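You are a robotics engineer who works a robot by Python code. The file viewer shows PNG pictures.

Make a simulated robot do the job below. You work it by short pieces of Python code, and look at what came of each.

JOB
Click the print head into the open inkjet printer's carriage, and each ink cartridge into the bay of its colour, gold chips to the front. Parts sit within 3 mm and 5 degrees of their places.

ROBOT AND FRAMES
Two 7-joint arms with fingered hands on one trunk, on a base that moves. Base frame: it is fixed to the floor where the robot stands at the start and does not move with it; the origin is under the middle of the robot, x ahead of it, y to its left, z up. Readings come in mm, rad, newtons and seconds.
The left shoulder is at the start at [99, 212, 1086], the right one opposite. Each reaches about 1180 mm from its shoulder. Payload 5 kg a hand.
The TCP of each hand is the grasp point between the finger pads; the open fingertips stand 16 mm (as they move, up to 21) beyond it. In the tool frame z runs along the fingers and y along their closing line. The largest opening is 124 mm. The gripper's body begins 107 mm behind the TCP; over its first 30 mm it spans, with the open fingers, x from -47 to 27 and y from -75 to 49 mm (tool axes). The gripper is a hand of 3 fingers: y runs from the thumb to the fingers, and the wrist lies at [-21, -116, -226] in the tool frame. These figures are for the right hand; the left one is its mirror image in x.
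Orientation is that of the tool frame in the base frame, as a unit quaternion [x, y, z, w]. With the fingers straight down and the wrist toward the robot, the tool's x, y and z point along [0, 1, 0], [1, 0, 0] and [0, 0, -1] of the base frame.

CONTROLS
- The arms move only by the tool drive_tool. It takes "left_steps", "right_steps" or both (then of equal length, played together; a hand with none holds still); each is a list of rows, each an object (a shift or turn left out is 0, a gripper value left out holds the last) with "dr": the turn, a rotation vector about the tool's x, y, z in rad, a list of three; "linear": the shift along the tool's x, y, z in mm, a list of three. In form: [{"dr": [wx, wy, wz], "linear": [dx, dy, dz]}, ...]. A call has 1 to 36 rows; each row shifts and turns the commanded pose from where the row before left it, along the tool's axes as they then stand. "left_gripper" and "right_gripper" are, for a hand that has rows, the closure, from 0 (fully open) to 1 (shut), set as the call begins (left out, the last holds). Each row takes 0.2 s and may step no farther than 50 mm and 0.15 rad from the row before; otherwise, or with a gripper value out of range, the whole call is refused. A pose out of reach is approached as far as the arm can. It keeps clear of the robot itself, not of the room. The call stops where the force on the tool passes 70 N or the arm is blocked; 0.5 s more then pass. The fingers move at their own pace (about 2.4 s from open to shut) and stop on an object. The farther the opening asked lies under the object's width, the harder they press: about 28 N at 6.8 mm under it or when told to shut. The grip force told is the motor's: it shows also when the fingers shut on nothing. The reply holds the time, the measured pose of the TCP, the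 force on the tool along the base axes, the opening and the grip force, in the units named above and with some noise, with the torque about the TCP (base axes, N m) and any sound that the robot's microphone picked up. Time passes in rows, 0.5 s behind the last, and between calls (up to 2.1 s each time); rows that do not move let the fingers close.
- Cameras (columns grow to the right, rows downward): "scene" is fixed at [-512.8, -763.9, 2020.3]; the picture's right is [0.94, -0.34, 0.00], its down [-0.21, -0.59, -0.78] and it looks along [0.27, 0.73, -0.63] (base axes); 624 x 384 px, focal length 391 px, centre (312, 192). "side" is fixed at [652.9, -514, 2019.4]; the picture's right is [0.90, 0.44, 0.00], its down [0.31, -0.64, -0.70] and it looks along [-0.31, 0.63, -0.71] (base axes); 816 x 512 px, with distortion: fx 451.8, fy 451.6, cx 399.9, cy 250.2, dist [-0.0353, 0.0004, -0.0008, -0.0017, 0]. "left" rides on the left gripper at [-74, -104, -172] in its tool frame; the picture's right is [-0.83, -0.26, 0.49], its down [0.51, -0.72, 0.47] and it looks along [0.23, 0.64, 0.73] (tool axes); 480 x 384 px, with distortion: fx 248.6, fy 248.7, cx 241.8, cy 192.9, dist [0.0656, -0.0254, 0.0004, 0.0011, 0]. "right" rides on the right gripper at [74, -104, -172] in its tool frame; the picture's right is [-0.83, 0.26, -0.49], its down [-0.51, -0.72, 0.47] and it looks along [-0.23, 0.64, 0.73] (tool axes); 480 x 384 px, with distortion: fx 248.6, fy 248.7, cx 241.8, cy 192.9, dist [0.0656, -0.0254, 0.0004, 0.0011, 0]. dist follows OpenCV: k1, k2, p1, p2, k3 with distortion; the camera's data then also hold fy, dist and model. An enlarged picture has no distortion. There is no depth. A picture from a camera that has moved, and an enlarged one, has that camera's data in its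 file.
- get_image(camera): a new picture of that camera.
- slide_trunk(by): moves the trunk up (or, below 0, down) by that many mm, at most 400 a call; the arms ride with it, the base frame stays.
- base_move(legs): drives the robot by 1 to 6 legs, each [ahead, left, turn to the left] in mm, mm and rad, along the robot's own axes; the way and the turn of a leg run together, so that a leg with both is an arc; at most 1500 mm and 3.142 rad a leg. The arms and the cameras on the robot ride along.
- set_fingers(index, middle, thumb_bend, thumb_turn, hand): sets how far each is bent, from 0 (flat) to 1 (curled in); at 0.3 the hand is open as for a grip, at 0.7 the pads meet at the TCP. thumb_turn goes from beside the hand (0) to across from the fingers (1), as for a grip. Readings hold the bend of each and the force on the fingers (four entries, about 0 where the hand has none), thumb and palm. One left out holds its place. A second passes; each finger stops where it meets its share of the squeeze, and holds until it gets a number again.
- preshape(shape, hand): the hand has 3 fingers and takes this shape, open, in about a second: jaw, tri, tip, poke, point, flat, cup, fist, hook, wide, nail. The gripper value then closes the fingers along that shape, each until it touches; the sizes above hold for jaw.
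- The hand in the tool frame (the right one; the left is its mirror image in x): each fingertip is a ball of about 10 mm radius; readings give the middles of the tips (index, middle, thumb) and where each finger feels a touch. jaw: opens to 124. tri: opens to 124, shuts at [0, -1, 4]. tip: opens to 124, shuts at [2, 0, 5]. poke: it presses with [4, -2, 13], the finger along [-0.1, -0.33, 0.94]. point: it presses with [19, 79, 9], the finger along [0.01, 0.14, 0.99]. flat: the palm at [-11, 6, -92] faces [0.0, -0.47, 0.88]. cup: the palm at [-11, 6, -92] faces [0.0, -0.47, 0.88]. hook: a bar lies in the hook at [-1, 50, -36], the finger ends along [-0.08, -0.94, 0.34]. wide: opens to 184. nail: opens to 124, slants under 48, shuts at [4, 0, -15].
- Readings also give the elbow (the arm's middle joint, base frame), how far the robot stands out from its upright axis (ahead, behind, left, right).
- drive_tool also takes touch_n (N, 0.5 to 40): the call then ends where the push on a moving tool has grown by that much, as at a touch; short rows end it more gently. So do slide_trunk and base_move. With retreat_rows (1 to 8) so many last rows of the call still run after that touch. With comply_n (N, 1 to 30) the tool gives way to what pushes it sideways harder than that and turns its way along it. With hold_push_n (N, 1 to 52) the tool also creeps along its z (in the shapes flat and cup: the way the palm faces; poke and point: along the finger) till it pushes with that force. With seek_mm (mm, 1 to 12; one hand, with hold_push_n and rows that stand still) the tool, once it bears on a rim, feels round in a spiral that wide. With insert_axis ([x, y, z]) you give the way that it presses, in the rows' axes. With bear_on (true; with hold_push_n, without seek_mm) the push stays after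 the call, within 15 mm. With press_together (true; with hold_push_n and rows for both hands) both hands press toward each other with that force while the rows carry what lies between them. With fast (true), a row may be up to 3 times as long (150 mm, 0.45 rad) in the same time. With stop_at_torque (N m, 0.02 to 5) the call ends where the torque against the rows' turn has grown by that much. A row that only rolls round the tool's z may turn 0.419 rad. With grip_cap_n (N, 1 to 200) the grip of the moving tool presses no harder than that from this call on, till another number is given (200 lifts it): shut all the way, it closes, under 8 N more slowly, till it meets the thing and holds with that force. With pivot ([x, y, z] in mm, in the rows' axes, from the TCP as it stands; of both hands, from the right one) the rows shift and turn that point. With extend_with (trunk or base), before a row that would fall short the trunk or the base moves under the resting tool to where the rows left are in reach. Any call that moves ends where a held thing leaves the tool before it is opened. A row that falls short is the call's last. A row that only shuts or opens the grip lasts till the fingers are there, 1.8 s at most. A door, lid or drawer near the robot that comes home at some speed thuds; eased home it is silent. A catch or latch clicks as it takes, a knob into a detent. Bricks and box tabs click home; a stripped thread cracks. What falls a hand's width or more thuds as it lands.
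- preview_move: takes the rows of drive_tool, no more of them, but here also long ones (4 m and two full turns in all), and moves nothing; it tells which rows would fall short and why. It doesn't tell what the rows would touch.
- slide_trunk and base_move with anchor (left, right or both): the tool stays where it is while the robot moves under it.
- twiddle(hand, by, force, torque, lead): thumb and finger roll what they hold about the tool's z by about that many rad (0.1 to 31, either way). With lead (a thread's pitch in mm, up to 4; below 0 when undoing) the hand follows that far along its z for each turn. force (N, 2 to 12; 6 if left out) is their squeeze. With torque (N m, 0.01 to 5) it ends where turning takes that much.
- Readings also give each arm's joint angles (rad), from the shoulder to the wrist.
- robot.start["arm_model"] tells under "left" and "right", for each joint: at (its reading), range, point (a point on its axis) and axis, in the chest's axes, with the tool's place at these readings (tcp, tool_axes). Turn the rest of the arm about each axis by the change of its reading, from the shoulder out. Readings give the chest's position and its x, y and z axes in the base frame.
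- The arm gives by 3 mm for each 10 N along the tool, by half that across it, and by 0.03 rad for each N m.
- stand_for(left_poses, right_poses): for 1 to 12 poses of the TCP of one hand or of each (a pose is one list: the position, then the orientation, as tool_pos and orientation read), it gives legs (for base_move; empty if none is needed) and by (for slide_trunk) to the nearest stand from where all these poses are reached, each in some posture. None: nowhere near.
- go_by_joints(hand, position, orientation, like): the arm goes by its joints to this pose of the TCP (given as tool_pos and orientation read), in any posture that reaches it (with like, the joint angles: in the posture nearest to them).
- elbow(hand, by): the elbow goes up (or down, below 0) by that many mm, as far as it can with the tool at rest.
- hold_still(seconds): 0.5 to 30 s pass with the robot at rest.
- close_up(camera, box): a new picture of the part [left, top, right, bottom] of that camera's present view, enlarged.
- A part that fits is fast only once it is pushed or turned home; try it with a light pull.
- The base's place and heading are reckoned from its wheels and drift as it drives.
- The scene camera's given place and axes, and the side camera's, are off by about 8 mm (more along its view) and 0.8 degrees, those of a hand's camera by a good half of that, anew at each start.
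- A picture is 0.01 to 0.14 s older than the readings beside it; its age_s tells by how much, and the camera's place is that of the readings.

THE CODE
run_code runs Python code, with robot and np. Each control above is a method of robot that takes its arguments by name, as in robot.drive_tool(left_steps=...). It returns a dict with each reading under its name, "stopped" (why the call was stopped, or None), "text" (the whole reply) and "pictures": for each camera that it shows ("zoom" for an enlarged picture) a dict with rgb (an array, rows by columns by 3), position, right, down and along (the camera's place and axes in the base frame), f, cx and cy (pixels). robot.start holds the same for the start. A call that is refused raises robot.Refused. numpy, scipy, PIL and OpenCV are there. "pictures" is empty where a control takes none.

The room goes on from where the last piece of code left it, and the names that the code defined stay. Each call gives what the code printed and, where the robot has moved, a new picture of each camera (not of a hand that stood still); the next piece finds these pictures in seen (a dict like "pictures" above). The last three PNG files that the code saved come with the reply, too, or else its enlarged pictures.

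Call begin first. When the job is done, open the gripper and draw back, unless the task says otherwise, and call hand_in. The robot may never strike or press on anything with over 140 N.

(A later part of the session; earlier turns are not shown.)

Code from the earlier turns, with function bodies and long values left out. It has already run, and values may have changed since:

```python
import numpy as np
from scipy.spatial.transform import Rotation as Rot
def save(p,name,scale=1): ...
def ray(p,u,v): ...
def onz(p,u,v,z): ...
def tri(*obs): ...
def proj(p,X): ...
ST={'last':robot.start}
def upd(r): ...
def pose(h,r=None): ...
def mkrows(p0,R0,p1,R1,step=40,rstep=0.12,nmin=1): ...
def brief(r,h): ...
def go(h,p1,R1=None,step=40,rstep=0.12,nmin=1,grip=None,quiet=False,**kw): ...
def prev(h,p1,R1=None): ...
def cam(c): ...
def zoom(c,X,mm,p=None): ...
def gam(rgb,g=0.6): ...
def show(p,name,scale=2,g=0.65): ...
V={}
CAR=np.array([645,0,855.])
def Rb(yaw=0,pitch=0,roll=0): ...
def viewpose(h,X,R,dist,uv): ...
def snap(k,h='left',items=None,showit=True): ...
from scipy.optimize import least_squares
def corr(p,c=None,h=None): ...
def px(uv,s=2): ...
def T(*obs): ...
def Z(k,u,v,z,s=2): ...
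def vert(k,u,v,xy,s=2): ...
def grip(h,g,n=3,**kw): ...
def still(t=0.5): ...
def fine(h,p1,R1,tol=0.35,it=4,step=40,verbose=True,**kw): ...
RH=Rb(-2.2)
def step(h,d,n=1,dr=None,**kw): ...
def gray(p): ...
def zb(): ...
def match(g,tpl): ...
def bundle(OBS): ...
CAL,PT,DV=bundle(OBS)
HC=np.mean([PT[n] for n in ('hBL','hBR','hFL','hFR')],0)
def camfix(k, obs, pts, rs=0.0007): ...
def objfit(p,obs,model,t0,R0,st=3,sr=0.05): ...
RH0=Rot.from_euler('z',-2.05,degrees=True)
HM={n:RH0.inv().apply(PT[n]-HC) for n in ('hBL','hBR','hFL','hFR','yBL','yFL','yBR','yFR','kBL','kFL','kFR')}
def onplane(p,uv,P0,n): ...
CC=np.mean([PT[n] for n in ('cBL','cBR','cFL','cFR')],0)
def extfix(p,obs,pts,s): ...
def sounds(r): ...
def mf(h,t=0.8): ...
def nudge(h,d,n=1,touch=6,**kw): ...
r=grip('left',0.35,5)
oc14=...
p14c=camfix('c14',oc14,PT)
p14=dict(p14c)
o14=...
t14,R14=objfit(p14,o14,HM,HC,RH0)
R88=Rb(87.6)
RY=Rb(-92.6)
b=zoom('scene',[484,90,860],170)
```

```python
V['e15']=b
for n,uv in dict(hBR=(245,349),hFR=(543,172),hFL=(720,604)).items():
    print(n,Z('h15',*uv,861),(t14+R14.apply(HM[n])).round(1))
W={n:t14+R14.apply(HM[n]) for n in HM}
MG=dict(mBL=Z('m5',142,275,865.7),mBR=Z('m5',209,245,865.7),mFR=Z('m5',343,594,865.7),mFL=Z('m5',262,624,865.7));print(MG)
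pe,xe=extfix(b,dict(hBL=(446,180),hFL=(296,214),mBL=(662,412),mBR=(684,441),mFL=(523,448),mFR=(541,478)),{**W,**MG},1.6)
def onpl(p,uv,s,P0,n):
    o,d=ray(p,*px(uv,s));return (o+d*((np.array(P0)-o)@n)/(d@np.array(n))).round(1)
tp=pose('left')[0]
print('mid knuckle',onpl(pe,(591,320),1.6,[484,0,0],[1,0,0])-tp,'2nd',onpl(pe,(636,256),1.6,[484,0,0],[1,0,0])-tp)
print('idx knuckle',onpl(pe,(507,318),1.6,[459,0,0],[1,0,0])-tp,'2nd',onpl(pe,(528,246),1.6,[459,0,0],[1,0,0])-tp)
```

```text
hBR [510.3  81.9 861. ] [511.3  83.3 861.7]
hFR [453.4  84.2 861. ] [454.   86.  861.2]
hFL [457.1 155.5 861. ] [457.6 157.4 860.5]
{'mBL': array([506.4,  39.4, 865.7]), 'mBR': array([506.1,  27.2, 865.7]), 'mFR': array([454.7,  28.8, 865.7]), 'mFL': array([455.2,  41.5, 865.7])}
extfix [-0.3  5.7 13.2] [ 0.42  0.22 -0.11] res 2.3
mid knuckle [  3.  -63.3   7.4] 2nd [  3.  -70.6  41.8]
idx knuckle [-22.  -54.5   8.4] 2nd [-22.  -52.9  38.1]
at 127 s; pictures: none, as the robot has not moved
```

```python
r=step('left',[1,0.3,-18],n=6,touch_n=2.5);brief(r,'left')
r=step('left',[0,0,860-pose('left')[0][2]],n=6,touch_n=2.5);brief(r,'left');print(mf('left')[0],ST['last']['left_finger forces'])
snap('16',items=[('h',[484,110,855],130)])
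b=zoom('scene',[484,90,860],170);show(b,'b.png',1.6,0.55)
```

```text
left pos [483.4 121.1 871.4] rot-from-down(deg,base) [  0.18   0.36 -92.75] F [-0.4, 0.5, 0.1] T [0.0, 0.04, -0.03] gap 78.6 grip 0.1 stopped None
left pos [483.8 120.2 860.9] rot-from-down(deg,base) [  0.18   0.36 -92.75] F [-0.3, 0.3, -0.7] T [0.0, 0.0, 0.0] gap 78.6 grip 0.0 stopped None
[0.18 0.11 0.27] [0.0, 0.1, 0.0, 0.0, 0.0, 0.0]
elbow [490.4, 675.5, 1085.6] joints [2.197, 0.702, -1.569, 2.3, 1.581, -0.93, -0.019] chest [81.6, 186.4, 1099.5]
at 132 s; pictures: scene, left, side, h16.png, b.png
```

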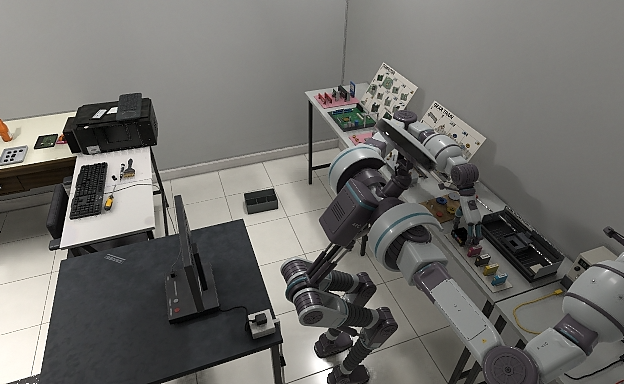

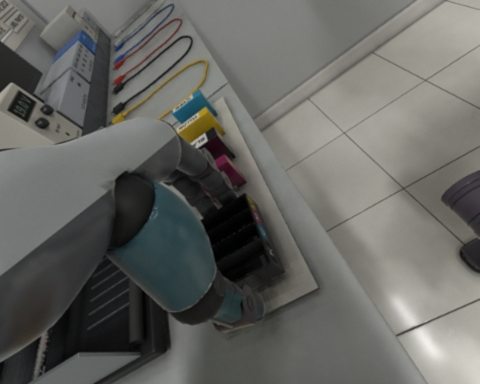

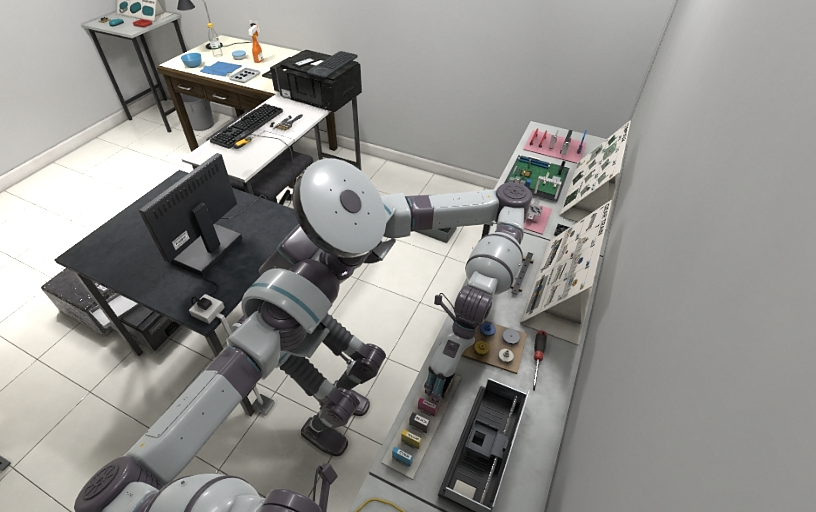

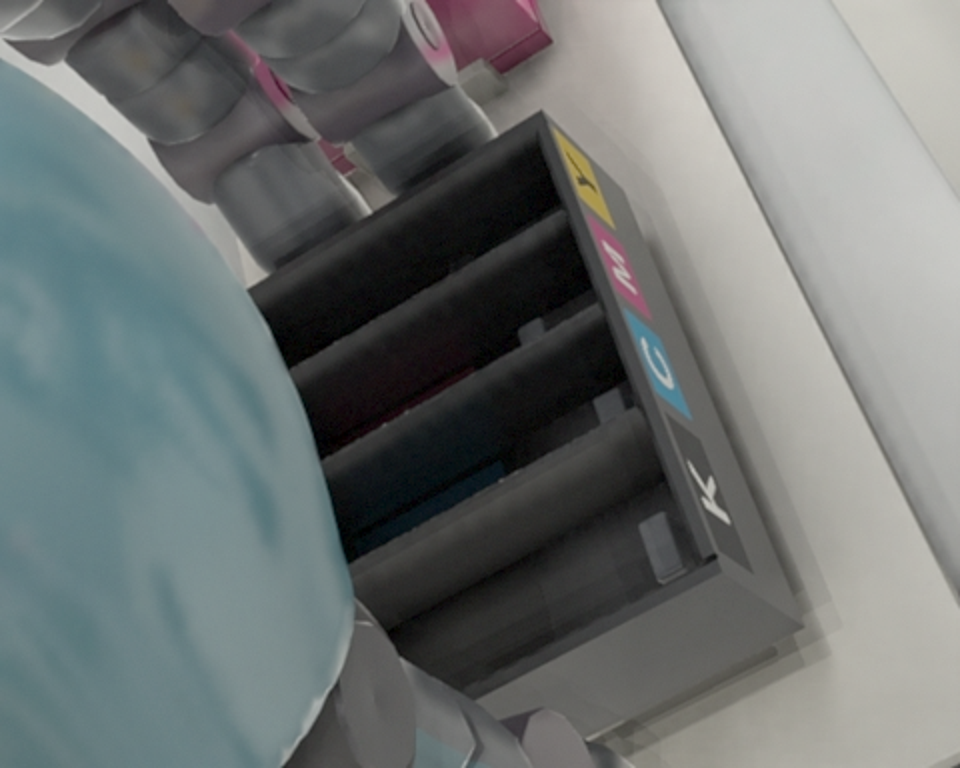

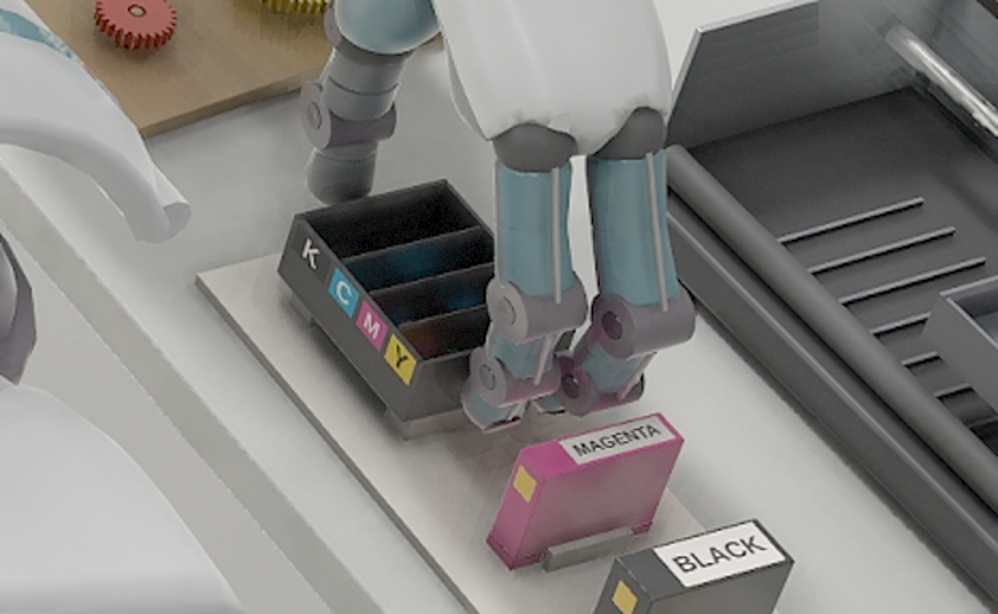

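```python
r=step('left',[-0.5,-0.5,-1.8],n=2,touch_n=2.5);brief(r,'left')
snap('17',items=[('h',[484,120,855],130)])
r=grip('left',1.0,1,grip_cap_n=14);r=grip('left',1.0,4);brief(r,'left');print(r['left_fingertips'],r['left_touch'],r['left_finger forces'])
r=step('left',[0,0,20],n=5);brief(r,'left')
r=step('left',[0,0,60],n=4);brief(r,'left')
snap('18',items=[('h',pose('left')[0]+[0,0,-5],130)])
```

```text
left pos [481.7 121.2 858.9] rot-from-down(deg,base) [  0.18   0.36 -92.75] F [0.6, -0.8, -0.1] T [0.01, -0.05, 0.02] gap 78.6 grip 0.1 stopped None
elbow [491.0, 678.7, 1084.1] joints [2.196, 0.7, -1.571, 2.302, 1.578, -0.93, -0.016] chest [81.6, 186.5, 1099.5]
left pos [481.7 121.2 858.9] rot-from-down(deg,base) [  0.18   0.36 -92.75] F [-0.2, 0.0, -0.1] T [0.0, 0.03, 0.02] gap 66.6 grip 13.5 stopped None
[[-8.3, 43.9, 4.1], [16.0, 43.4, 4.7], [-0.7, -44.0, 4.5]] [[-8.7, 37.2, 4.7], [16.2, 36.5, 4.9], [-0.3, -35.7, 4.5]] [7.8, 5.7, 0.0, 0.0, 13.5, 0.0]
left pos [483.2 121.4 878.7] rot-from-down(deg,base) [  0.     0.36 -92.75] F [0.0, -0.8, -1.0] T [0.02, 0.0, 0.02] gap 66.6 grip 13.1 stopped None
left pos [481.8 120.8 939. ] rot-from-down(deg,base) [  0.18   0.36 -92.75] F [-0.3, -0.3, -1.6] T [0.0, 0.01, 0.0] gap 66.6 grip 13.5 stopped None
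elbow [490.5, 674.8, 1127.4] joints [2.293, 0.698, -1.468, 2.286, 1.745, -1.005, -0.019] chest [81.7, 186.5, 1099.1]
at 139 s; pictures: scene, left, side, h17.png, h18.png
```

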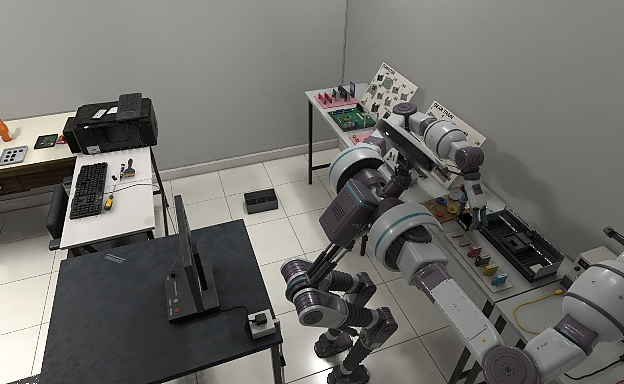

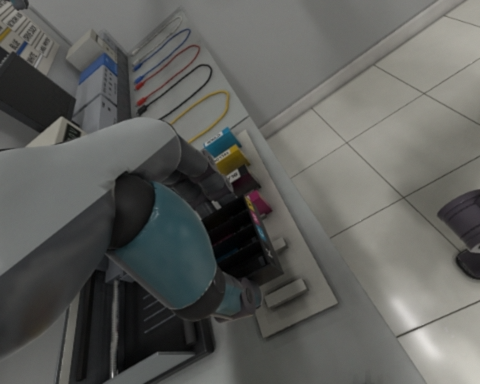

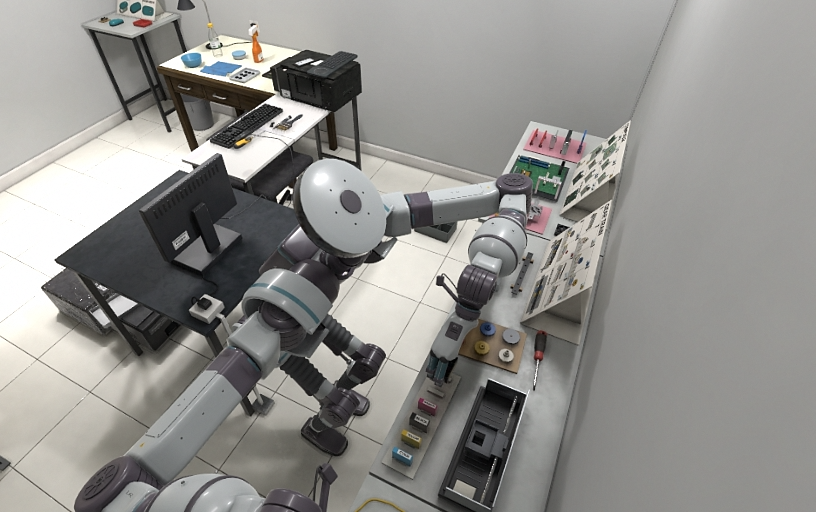

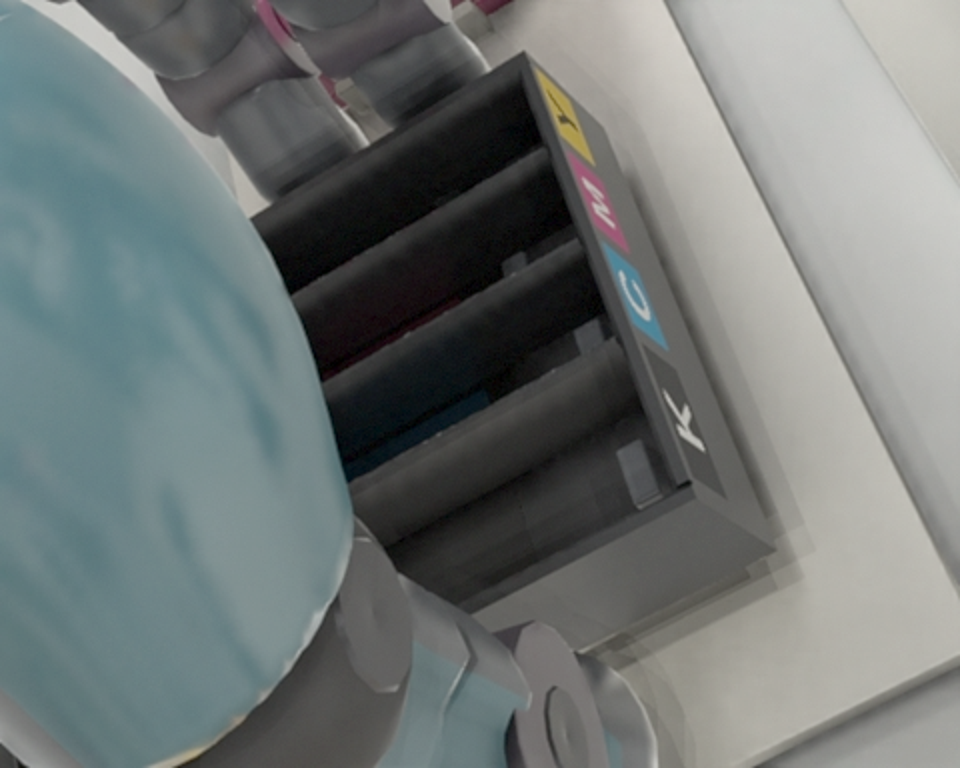

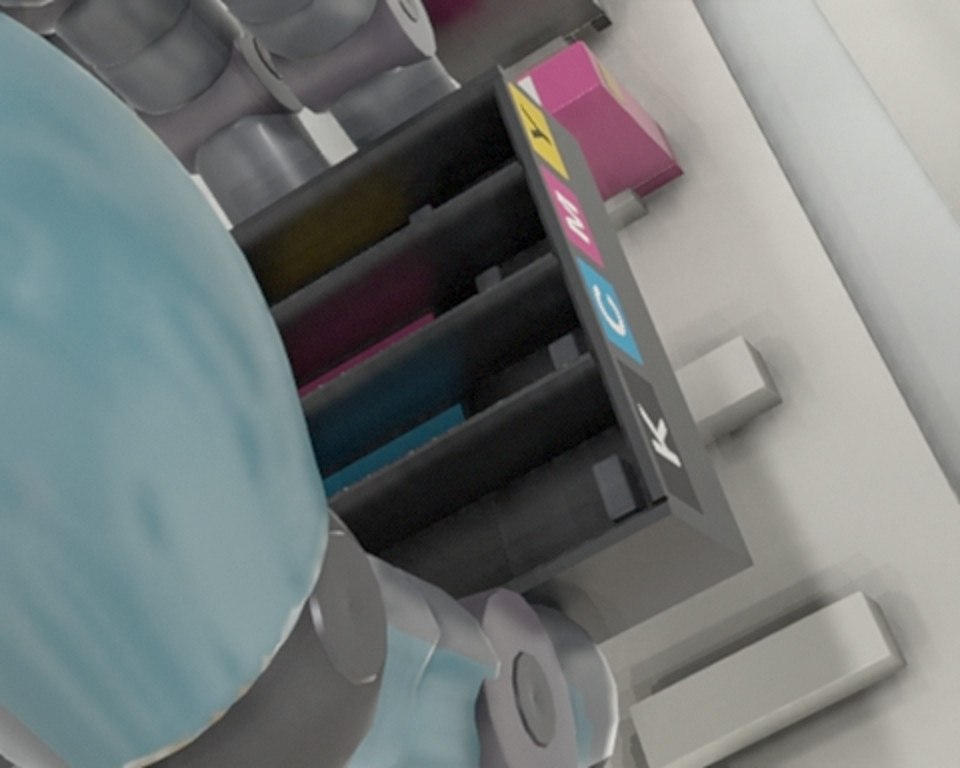

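```python
RC=Rb(-90.3)
prev('left',[641.6,1.2,942],RC)
r=go('left',[641.6,1.2,944],RC,step=20);print(r['left_elbow'])
r=go('left',[641.6,1.2,914],RC,step=8,touch_n=3)
snap('19',items=[('h',pose('left')[0]+[-10,0,-20],130)])
V['s19']=robot.close_up(camera='side',box=[452,420,516,460])['pictures']['zoom'];show(V['s19'],'a.png',1.5,0.55)
V['e19']=zoom('scene',CC+[0,0,10],130);show(V['e19'],'b.png',1.6,0.55)
```

```text
every row is in reach
left fingertips at the last pose, as now bent (base frame): [[634.0, -43.0, 938.0], [658.0, -43.0, 938.0], [643.0, 45.0, 939.0]]
left pos [643.1   4.7 944. ] rot-from-down(deg,base) [ -0.18   0.   -90.34] F [0.1, -0.1, -1.2] T [-0.04, 0.02, 0.0] gap 66.4 grip 13.9 stopped None
[556.1, 541.5, 1123.4]
left pos [641.3  -2.1 914.9] rot-from-down(deg,base) [ -0.18   0.   -90.34] F [-0.4, -0.1, -0.9] T [0.0, 0.03, -0.02] gap 66.3 grip 13.9 stopped None
elbow [557.9, 543.7, 1109.2] joints [2.257, 0.387, -1.513, 1.787, 1.756, -0.998, -0.201] chest [82.9, 187.0, 1095.5]
at 145 s; pictures: scene, left, side, h19.png, a.png, b.png
```

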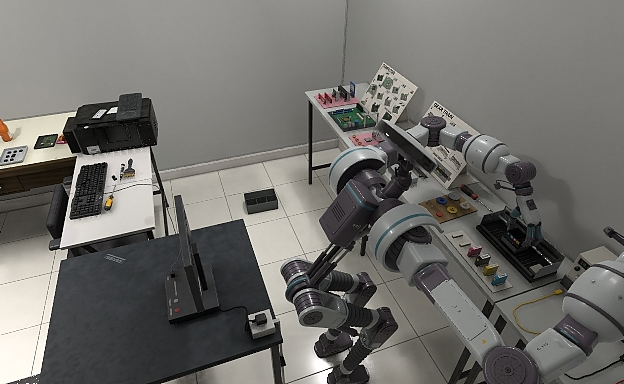

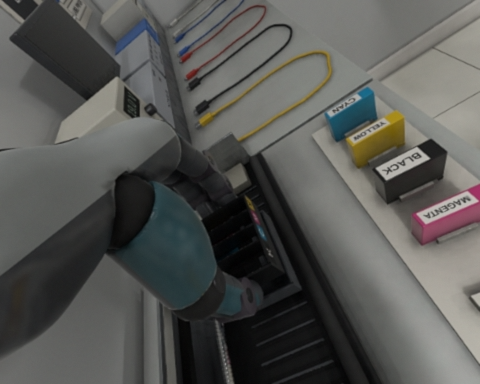

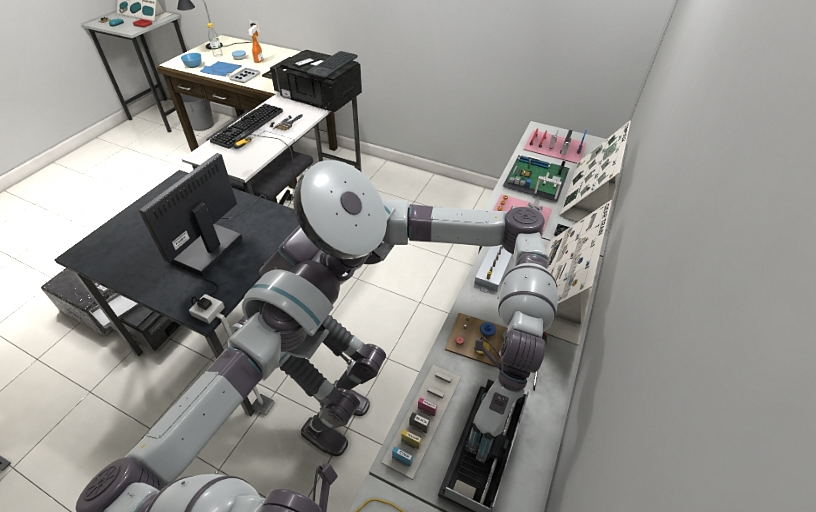

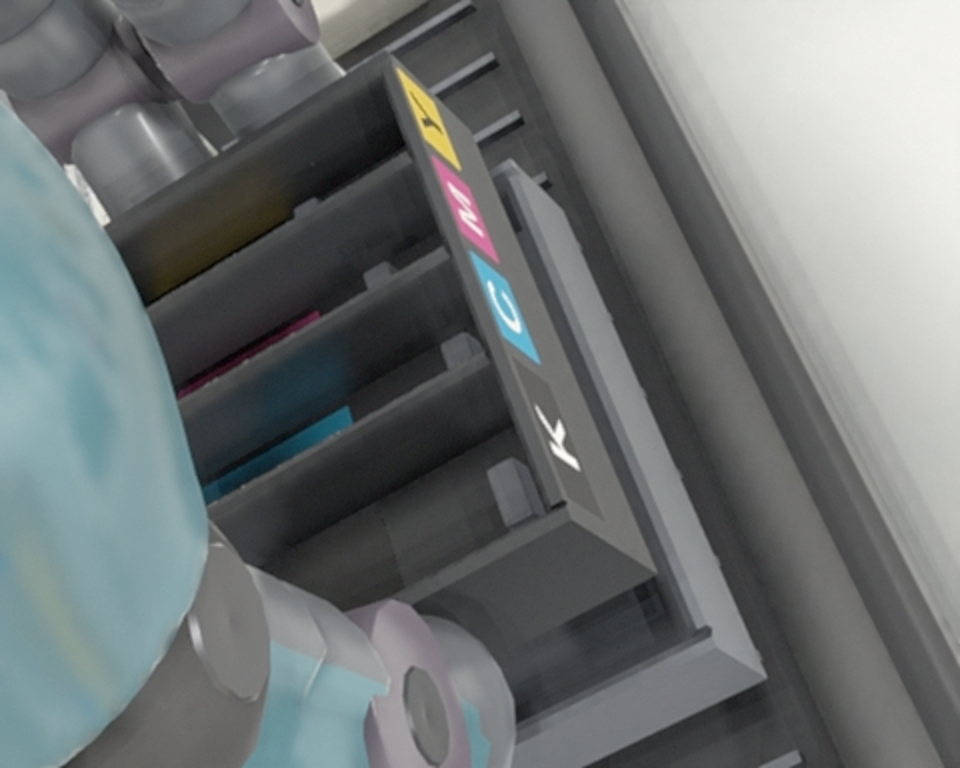

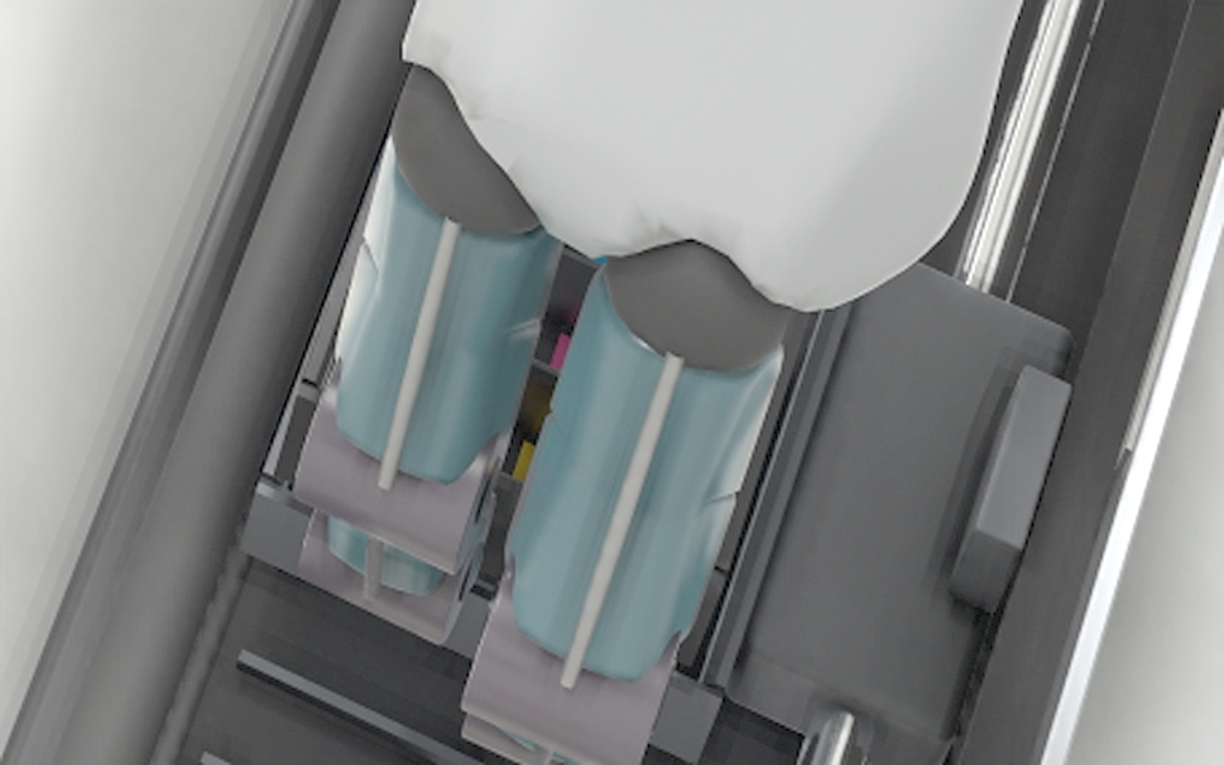

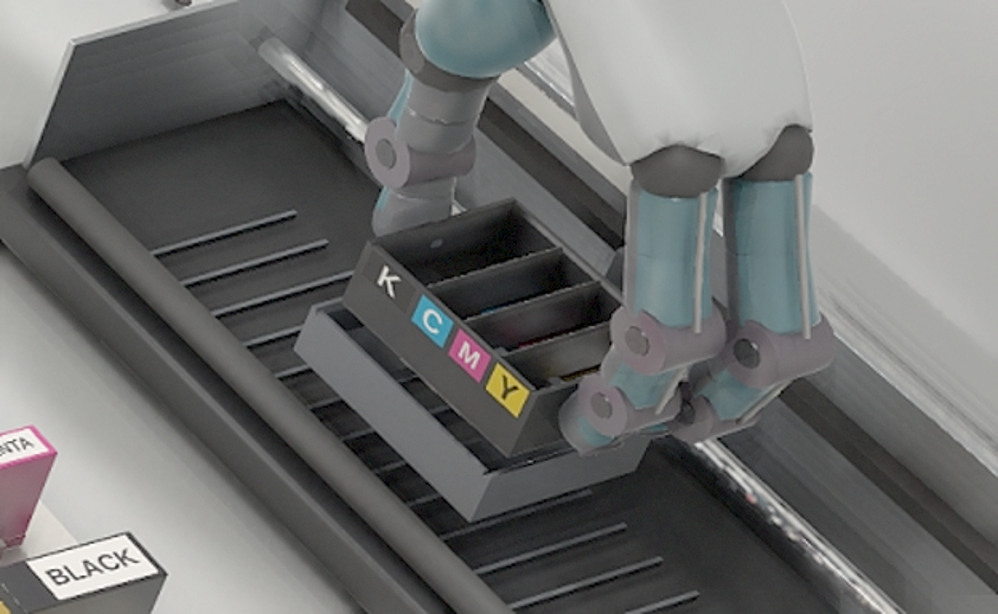

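```python
HM['bFL']=np.array([-28.7,35.7,-26]);HM['bFR']=np.array([-28.7,-35.7,-26]);HM['bBR']=np.array([28.7,-35.7,-26])
def multifit(views,model,t0,R0,st=3,sr=0.02):
    def res(x):
        R=Rot.from_rotvec(x[3:])*R0;o=[]
        for p,obs,s,sig in views:
            o+=[(proj(p,t0+x[:3]+R.apply(model[n]))-px(uv,s))/sig for n,uv in obs.items()]
        return np.r_[np.concatenate(o),x[:3]/st,x[3:]/sr]
    s=least_squares(res,np.zeros(6),loss='soft_l1',f_scale=2,x_scale=[1,1,1,.01,.01,.01]);R=Rot.from_rotvec(s.x[3:])*R0
    sd=np.sqrt(np.diag(np.linalg.inv(s.jac.T@s.jac)))
    print('obj',(t0+s.x[:3]).round(2),'rot',np.degrees(R.as_rotvec()).round(2),'res',np.abs(s.fun[:-6]).max().round(1),'sd',sd[:3].round(2),np.degrees(sd[3:]).round(2))
    return t0+s.x[:3],R
p19=camfix('h19',dict(cFL=(716,644),cFR=(514,158),bFL=(766,678),bFR=(563,210)),PT)
pe,xe=extfix(V['e19'],dict(cFL=(313,305),bFL=(295,351),cFR=(487,478),bFR=(471,521)),PT,1.6)
o19=dict(hFR=(389,52),hFL=(572,517),bFL=(656,574),bFR=(470,130))
oe=dict(hFL=(367,243),hBL=(513,198),hFR=(536,392),bFL=(342,304),bFR=(511,457))
tp=pose('left')[0];print(tp)
for vs in ([(p19,o19,2,0.6)],[(p19,o19,2,0.6),(pe,oe,1.6,1.2)]):
    t,R=multifit(vs,HM,tp+[2.5,1,2],Rot.identity());print('off',(t-CC).round(1))
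```

```text
h19 camfix [ 1.29 -0.76 -2.63] [ 0.01  0.   -0.03] res 1.7
extfix [ 5.6 -2.2 -2.3] [ 0.27 -0.15  0.01] res 1.6
[641.3  -2.  915.1]
obj [642.24  -2.03 916.3 ] rot [-0.51 -0.31  0.05] res 2.0 sd [0.24 0.38 0.78] [0.32 0.36 0.17]
off [-1.8 -4.3 34.8]
obj [642.15  -1.81 916.73] rot [-0.52 -0.39  0.12] res 2.5 sd [0.14 0.16 0.31] [0.24 0.33 0.15]
off [-1.9 -4.1 35.2]
at 145 s; pictures: none, as the robot has not moved
```

```python
r=step('left',[1.8,4.1,0],n=2,dr=[0.3,0.2,-0.2]);brief(r,'left')
r=step('left',[0,0,-6],n=3,touch_n=3);brief(r,'left')
snap('20',items=[('h',pose('left')[0]+[-10,0,-20],130)])
V['e20']=zoom('scene',CC+[0,0,10],130);show(V['e20'],'b.png',1.6,0.55)
```

```text
left pos [643.4   0.8 915.6] rot-from-down(deg,base) [ -0.18   0.   -90.34] F [-0.3, 0.1, -0.1] T [0.02, 0.02, -0.04] gap 66.3 grip 13.6 stopped None
left pos [641.5  -0.2 909.2] rot-from-down(deg,base) [ -0.18   0.   -90.34] F [-0.2, 0.8, -0.7] T [0.01, 0.01, 0.03] gap 66.3 grip 14.4 stopped None
elbow [557.1, 547.8, 1103.2] joints [2.248, 0.394, -1.515, 1.789, 1.752, -0.997, -0.206] chest [82.9, 187.0, 1095.5]
at 147 s; pictures: scene, left, side, h20.png, b.png
```

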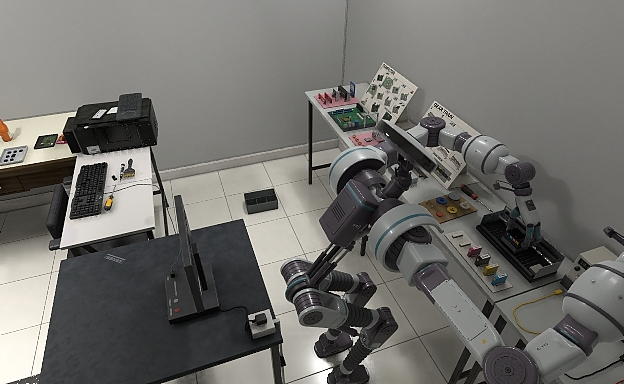

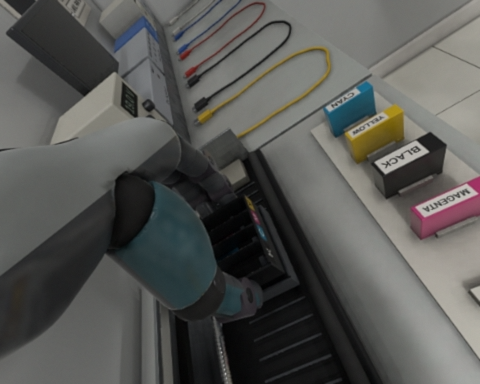

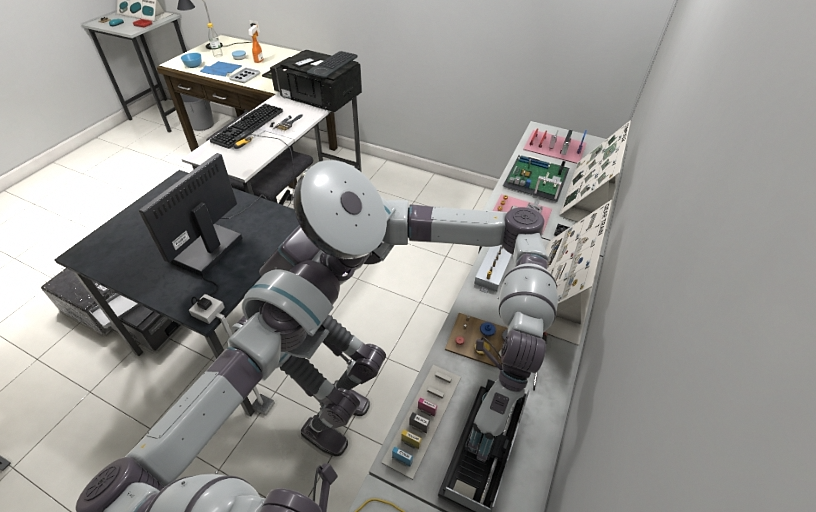

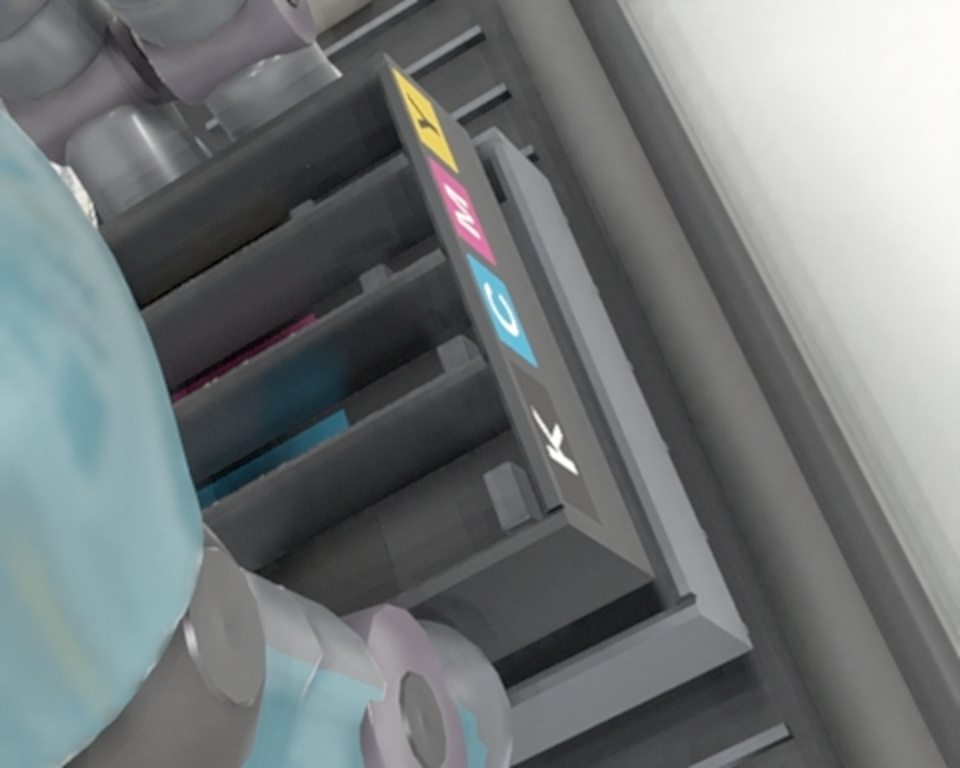

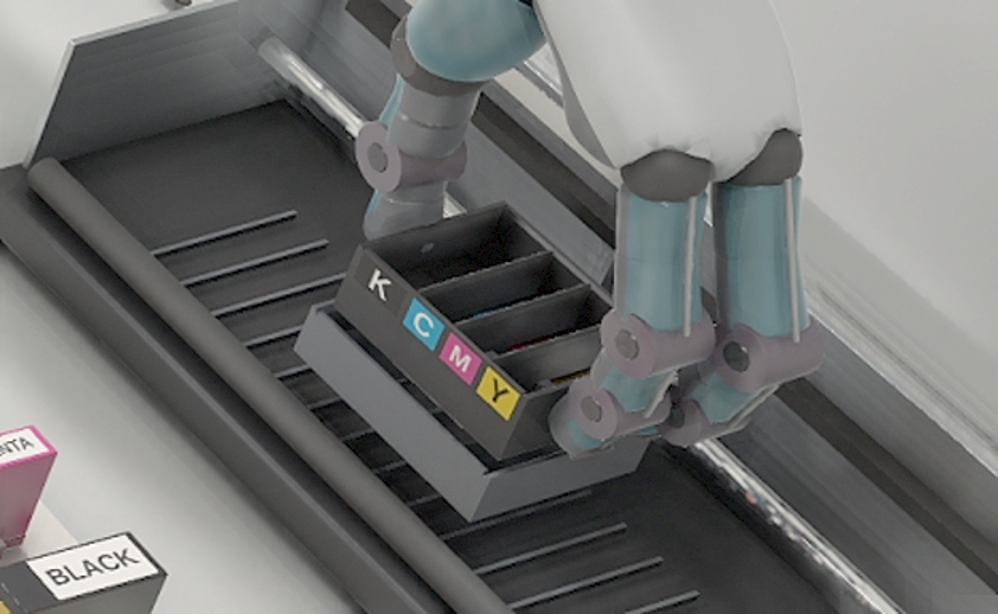

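```python
p20=camfix('h20',dict(cFL=(700,611),cFR=(495,126),bFL=(752,649),bFR=(548,182)),PT)
o20=dict(hFR=(385,54),hFL=(568,521),bFL=(654,579),bFR=(466,132))
oe=dict(hFL=(358,247),hBL=(504,202),hFR=(527,396),bFL=(333,307),bFR=(502,461))
tp=pose('left')[0];print(tp)
for vs in ([(p20,o20,2,0.6)],[(p20,o20,2,0.6),(pe,oe,1.6,1.2)]):
    t,R=multifit(vs,HM,tp+[1,1,2],Rot.identity());print('off',(t-CC).round(1))
```

```text
h20 camfix [ 1.26  0.45 -1.03] [ 0.    0.   -0.02] res 1.1
[641.5  -0.1 909.4]
obj [643.55   1.11 911.65] rot [-0.32 -0.18  0.01] res 2.3 sd [0.25 0.4  0.81] [0.34 0.38 0.18]
off [-0.5 -1.1 30.2]
obj [643.53   1.22 911.79] rot [-0.41 -0.24  0.1 ] res 2.2 sd [0.14 0.16 0.32] [0.25 0.35 0.16]
off [-0.5 -1.  30.3]
at 147 s; pictures: none, as the robot has not moved
```

```python
F0,_=mf('left',2);print(F0)
nudge('left',[0.4,0.9,-3],n=2)
for i in range(9):
    f,st=nudge('left',[0,0,-2])
    if st or np.linalg.norm(f-F0)>3:break
snap('21',items=[('h',pose('left')[0]+[-10,0,-20],130)])
V['e21']=zoom('scene',CC+[0,0,10],130);show(V['e21'],'b.png',1.6,0.55)
```

```text
[ 0.07  0.19 -0.7 ]
[ 0.4  0.9 -3. ] pos [643.2, 2.6, 906.2] F [-0.03  0.13 -0.88] T [0.0, 0.02, 0.03] ff [8.1, 5.4, 0.1, 0.0, 13.4, 0.0] gap 66.3 [] 
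[ 0  0 -2] pos [643.3, 2.6, 903.7] F [-0.16  0.05 -0.64] T [-0.03, 0.03, 0.01] ff [8.0, 5.4, 0.1, 0.0, 13.5, 0.0] gap 66.3 [] 
[ 0  0 -2] pos [643.7, 2.9, 902.4] F [-0.19 -0.78 -0.44] T [-0.03, -0.02, -0.02] ff [8.2, 5.9, 0.0, 0.0, 13.4, 0.0] gap 66.3 [] 
[ 0  0 -2] pos [643.4, 2.7, 899.2] F [-0.27  0.04 -0.77] T [0.0, 0.01, 0.0] ff [8.5, 4.7, 0.1, 0.0, 13.1, 0.0] gap 65.5 [] 
[ 0  0 -2] pos [644.6, 2.6, 898.3] F [ 0.1  -0.23 -0.98] T [0.04, 0.01, -0.05] ff [8.6, 4.8, 0.1, 0.0, 13.2, 0.1] gap 65.5 [] 
[ 0  0 -2] pos [642.7, 3.4, 897.0] F [0.69 0.14 0.58] T [-0.03, -0.05, -0.04] ff [8.2, 5.8, 0.0, 0.0, 13.5, 0.0] gap 65.5 [] 
[ 0  0 -2] pos [642.3, 1.1, 895.5] F [0.58 0.32 3.82] T [-0.14, -0.06, -0.01] ff [8.1, 7.2, 0.0, 0.1, 13.8, 0.1] gap 65.4 [] 
elbow [555.4, 547.7, 1095.5] joints [2.227, 0.398, -1.52, 1.794, 1.73, -0.983, -0.209] chest [82.6, 187.2, 1095.5]
at 160 s; pictures: scene, left, side, h21.png, b.png
```

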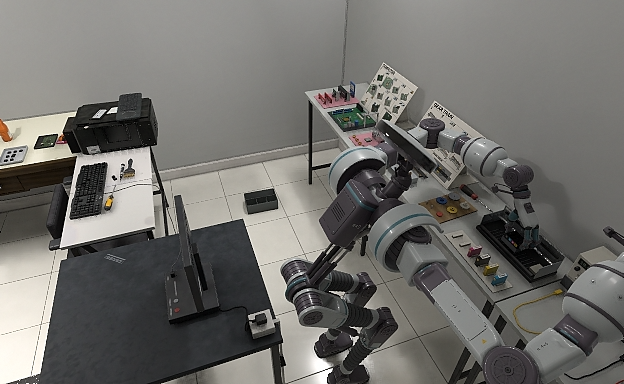

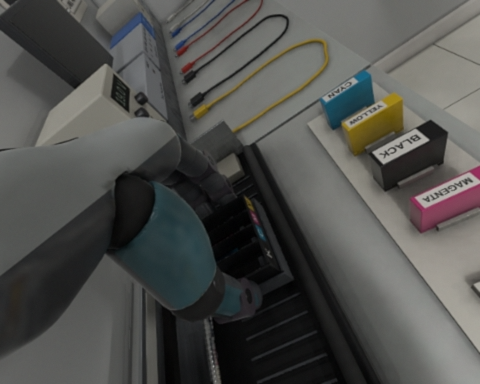

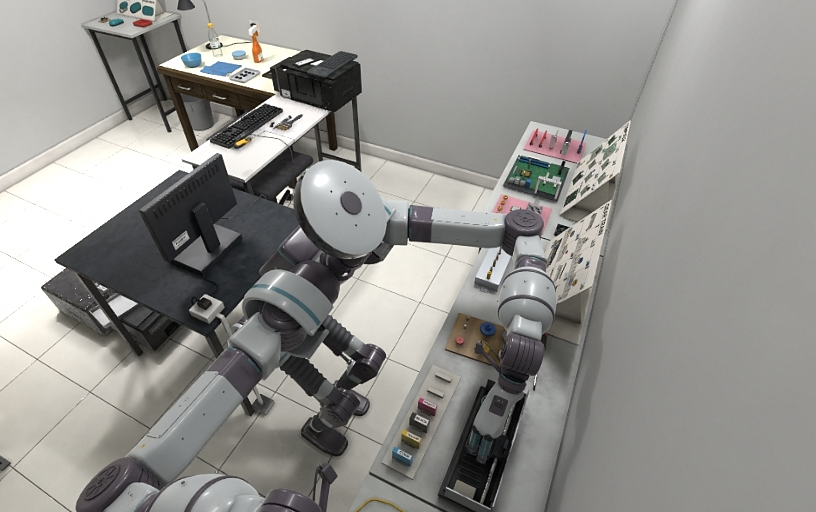

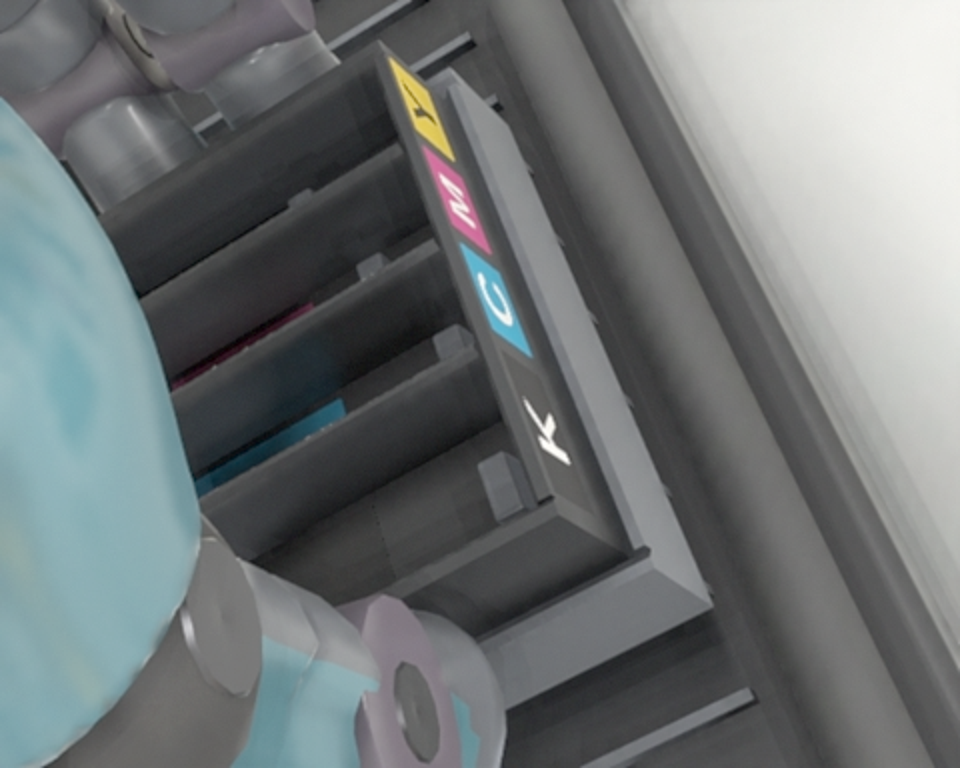

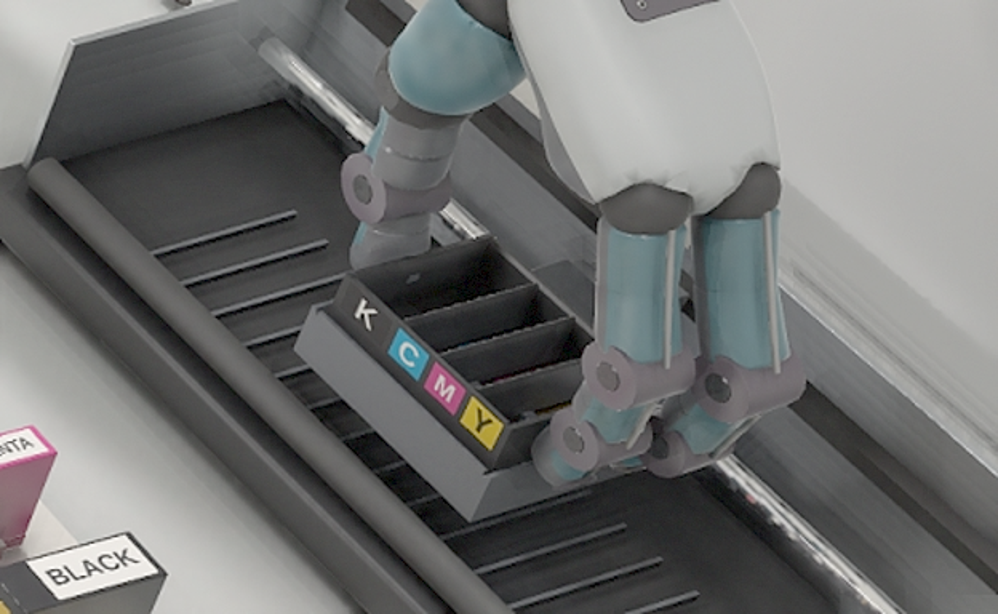

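```python
nudge('left',[0,0,1.2])
r=grip('left',0.33,5);brief(r,'left');print(sounds(r))
r=step('left',[0,0,20],n=5);brief(r,'left');print(sounds(r))
r=step('left',[0,0,50],n=3)
r=upd(robot.preshape(shape='poke',hand='left'));print(r['left_fingertips'],r['left_finger_gap'])
snap('22',items=[('h',CC,130)])
V['e22']=zoom('scene',CC+[0,0,30],200);show(V['e22'],'b.png',1.6,0.55)
```

```text
[0.  0.  1.2] pos [642.6, 1.0, 895.6] F [ 1.19 -0.52  2.69] T [-0.08, -0.03, -0.03] ff [7.8, 7.6, 0.0, 0.0, 13.7, 0.0] gap 65.4 [] 
left pos [643.3   2.  895.1] rot-from-down(deg,base) [ -0.09  -0.09 -90.23] F [-0.4, -0.8, 0.3] T [0.01, 0.02, 0.03] gap 83.7 grip 0.2 stopped None
[]
left pos [642.    3.8 914.9] rot-from-down(deg,base) [  0.    -0.18 -90.23] F [0.0, 0.2, -0.3] T [0.01, -0.02, 0.03] gap 83.7 grip 0.0 stopped None
[]
[[-3.7, 3.6, 5.2], [13.0, -4.8, -50.2], [-17.3, 0.3, -43.9]] 0.1
elbow [555.9, 540.9, 1136.2] joints [2.302, 0.386, -1.471, 1.766, 1.815, -1.051, -0.206] chest [82.8, 185.9, 1097.5]
at 168 s; pictures: scene, left, side, h22.png, b.png
```

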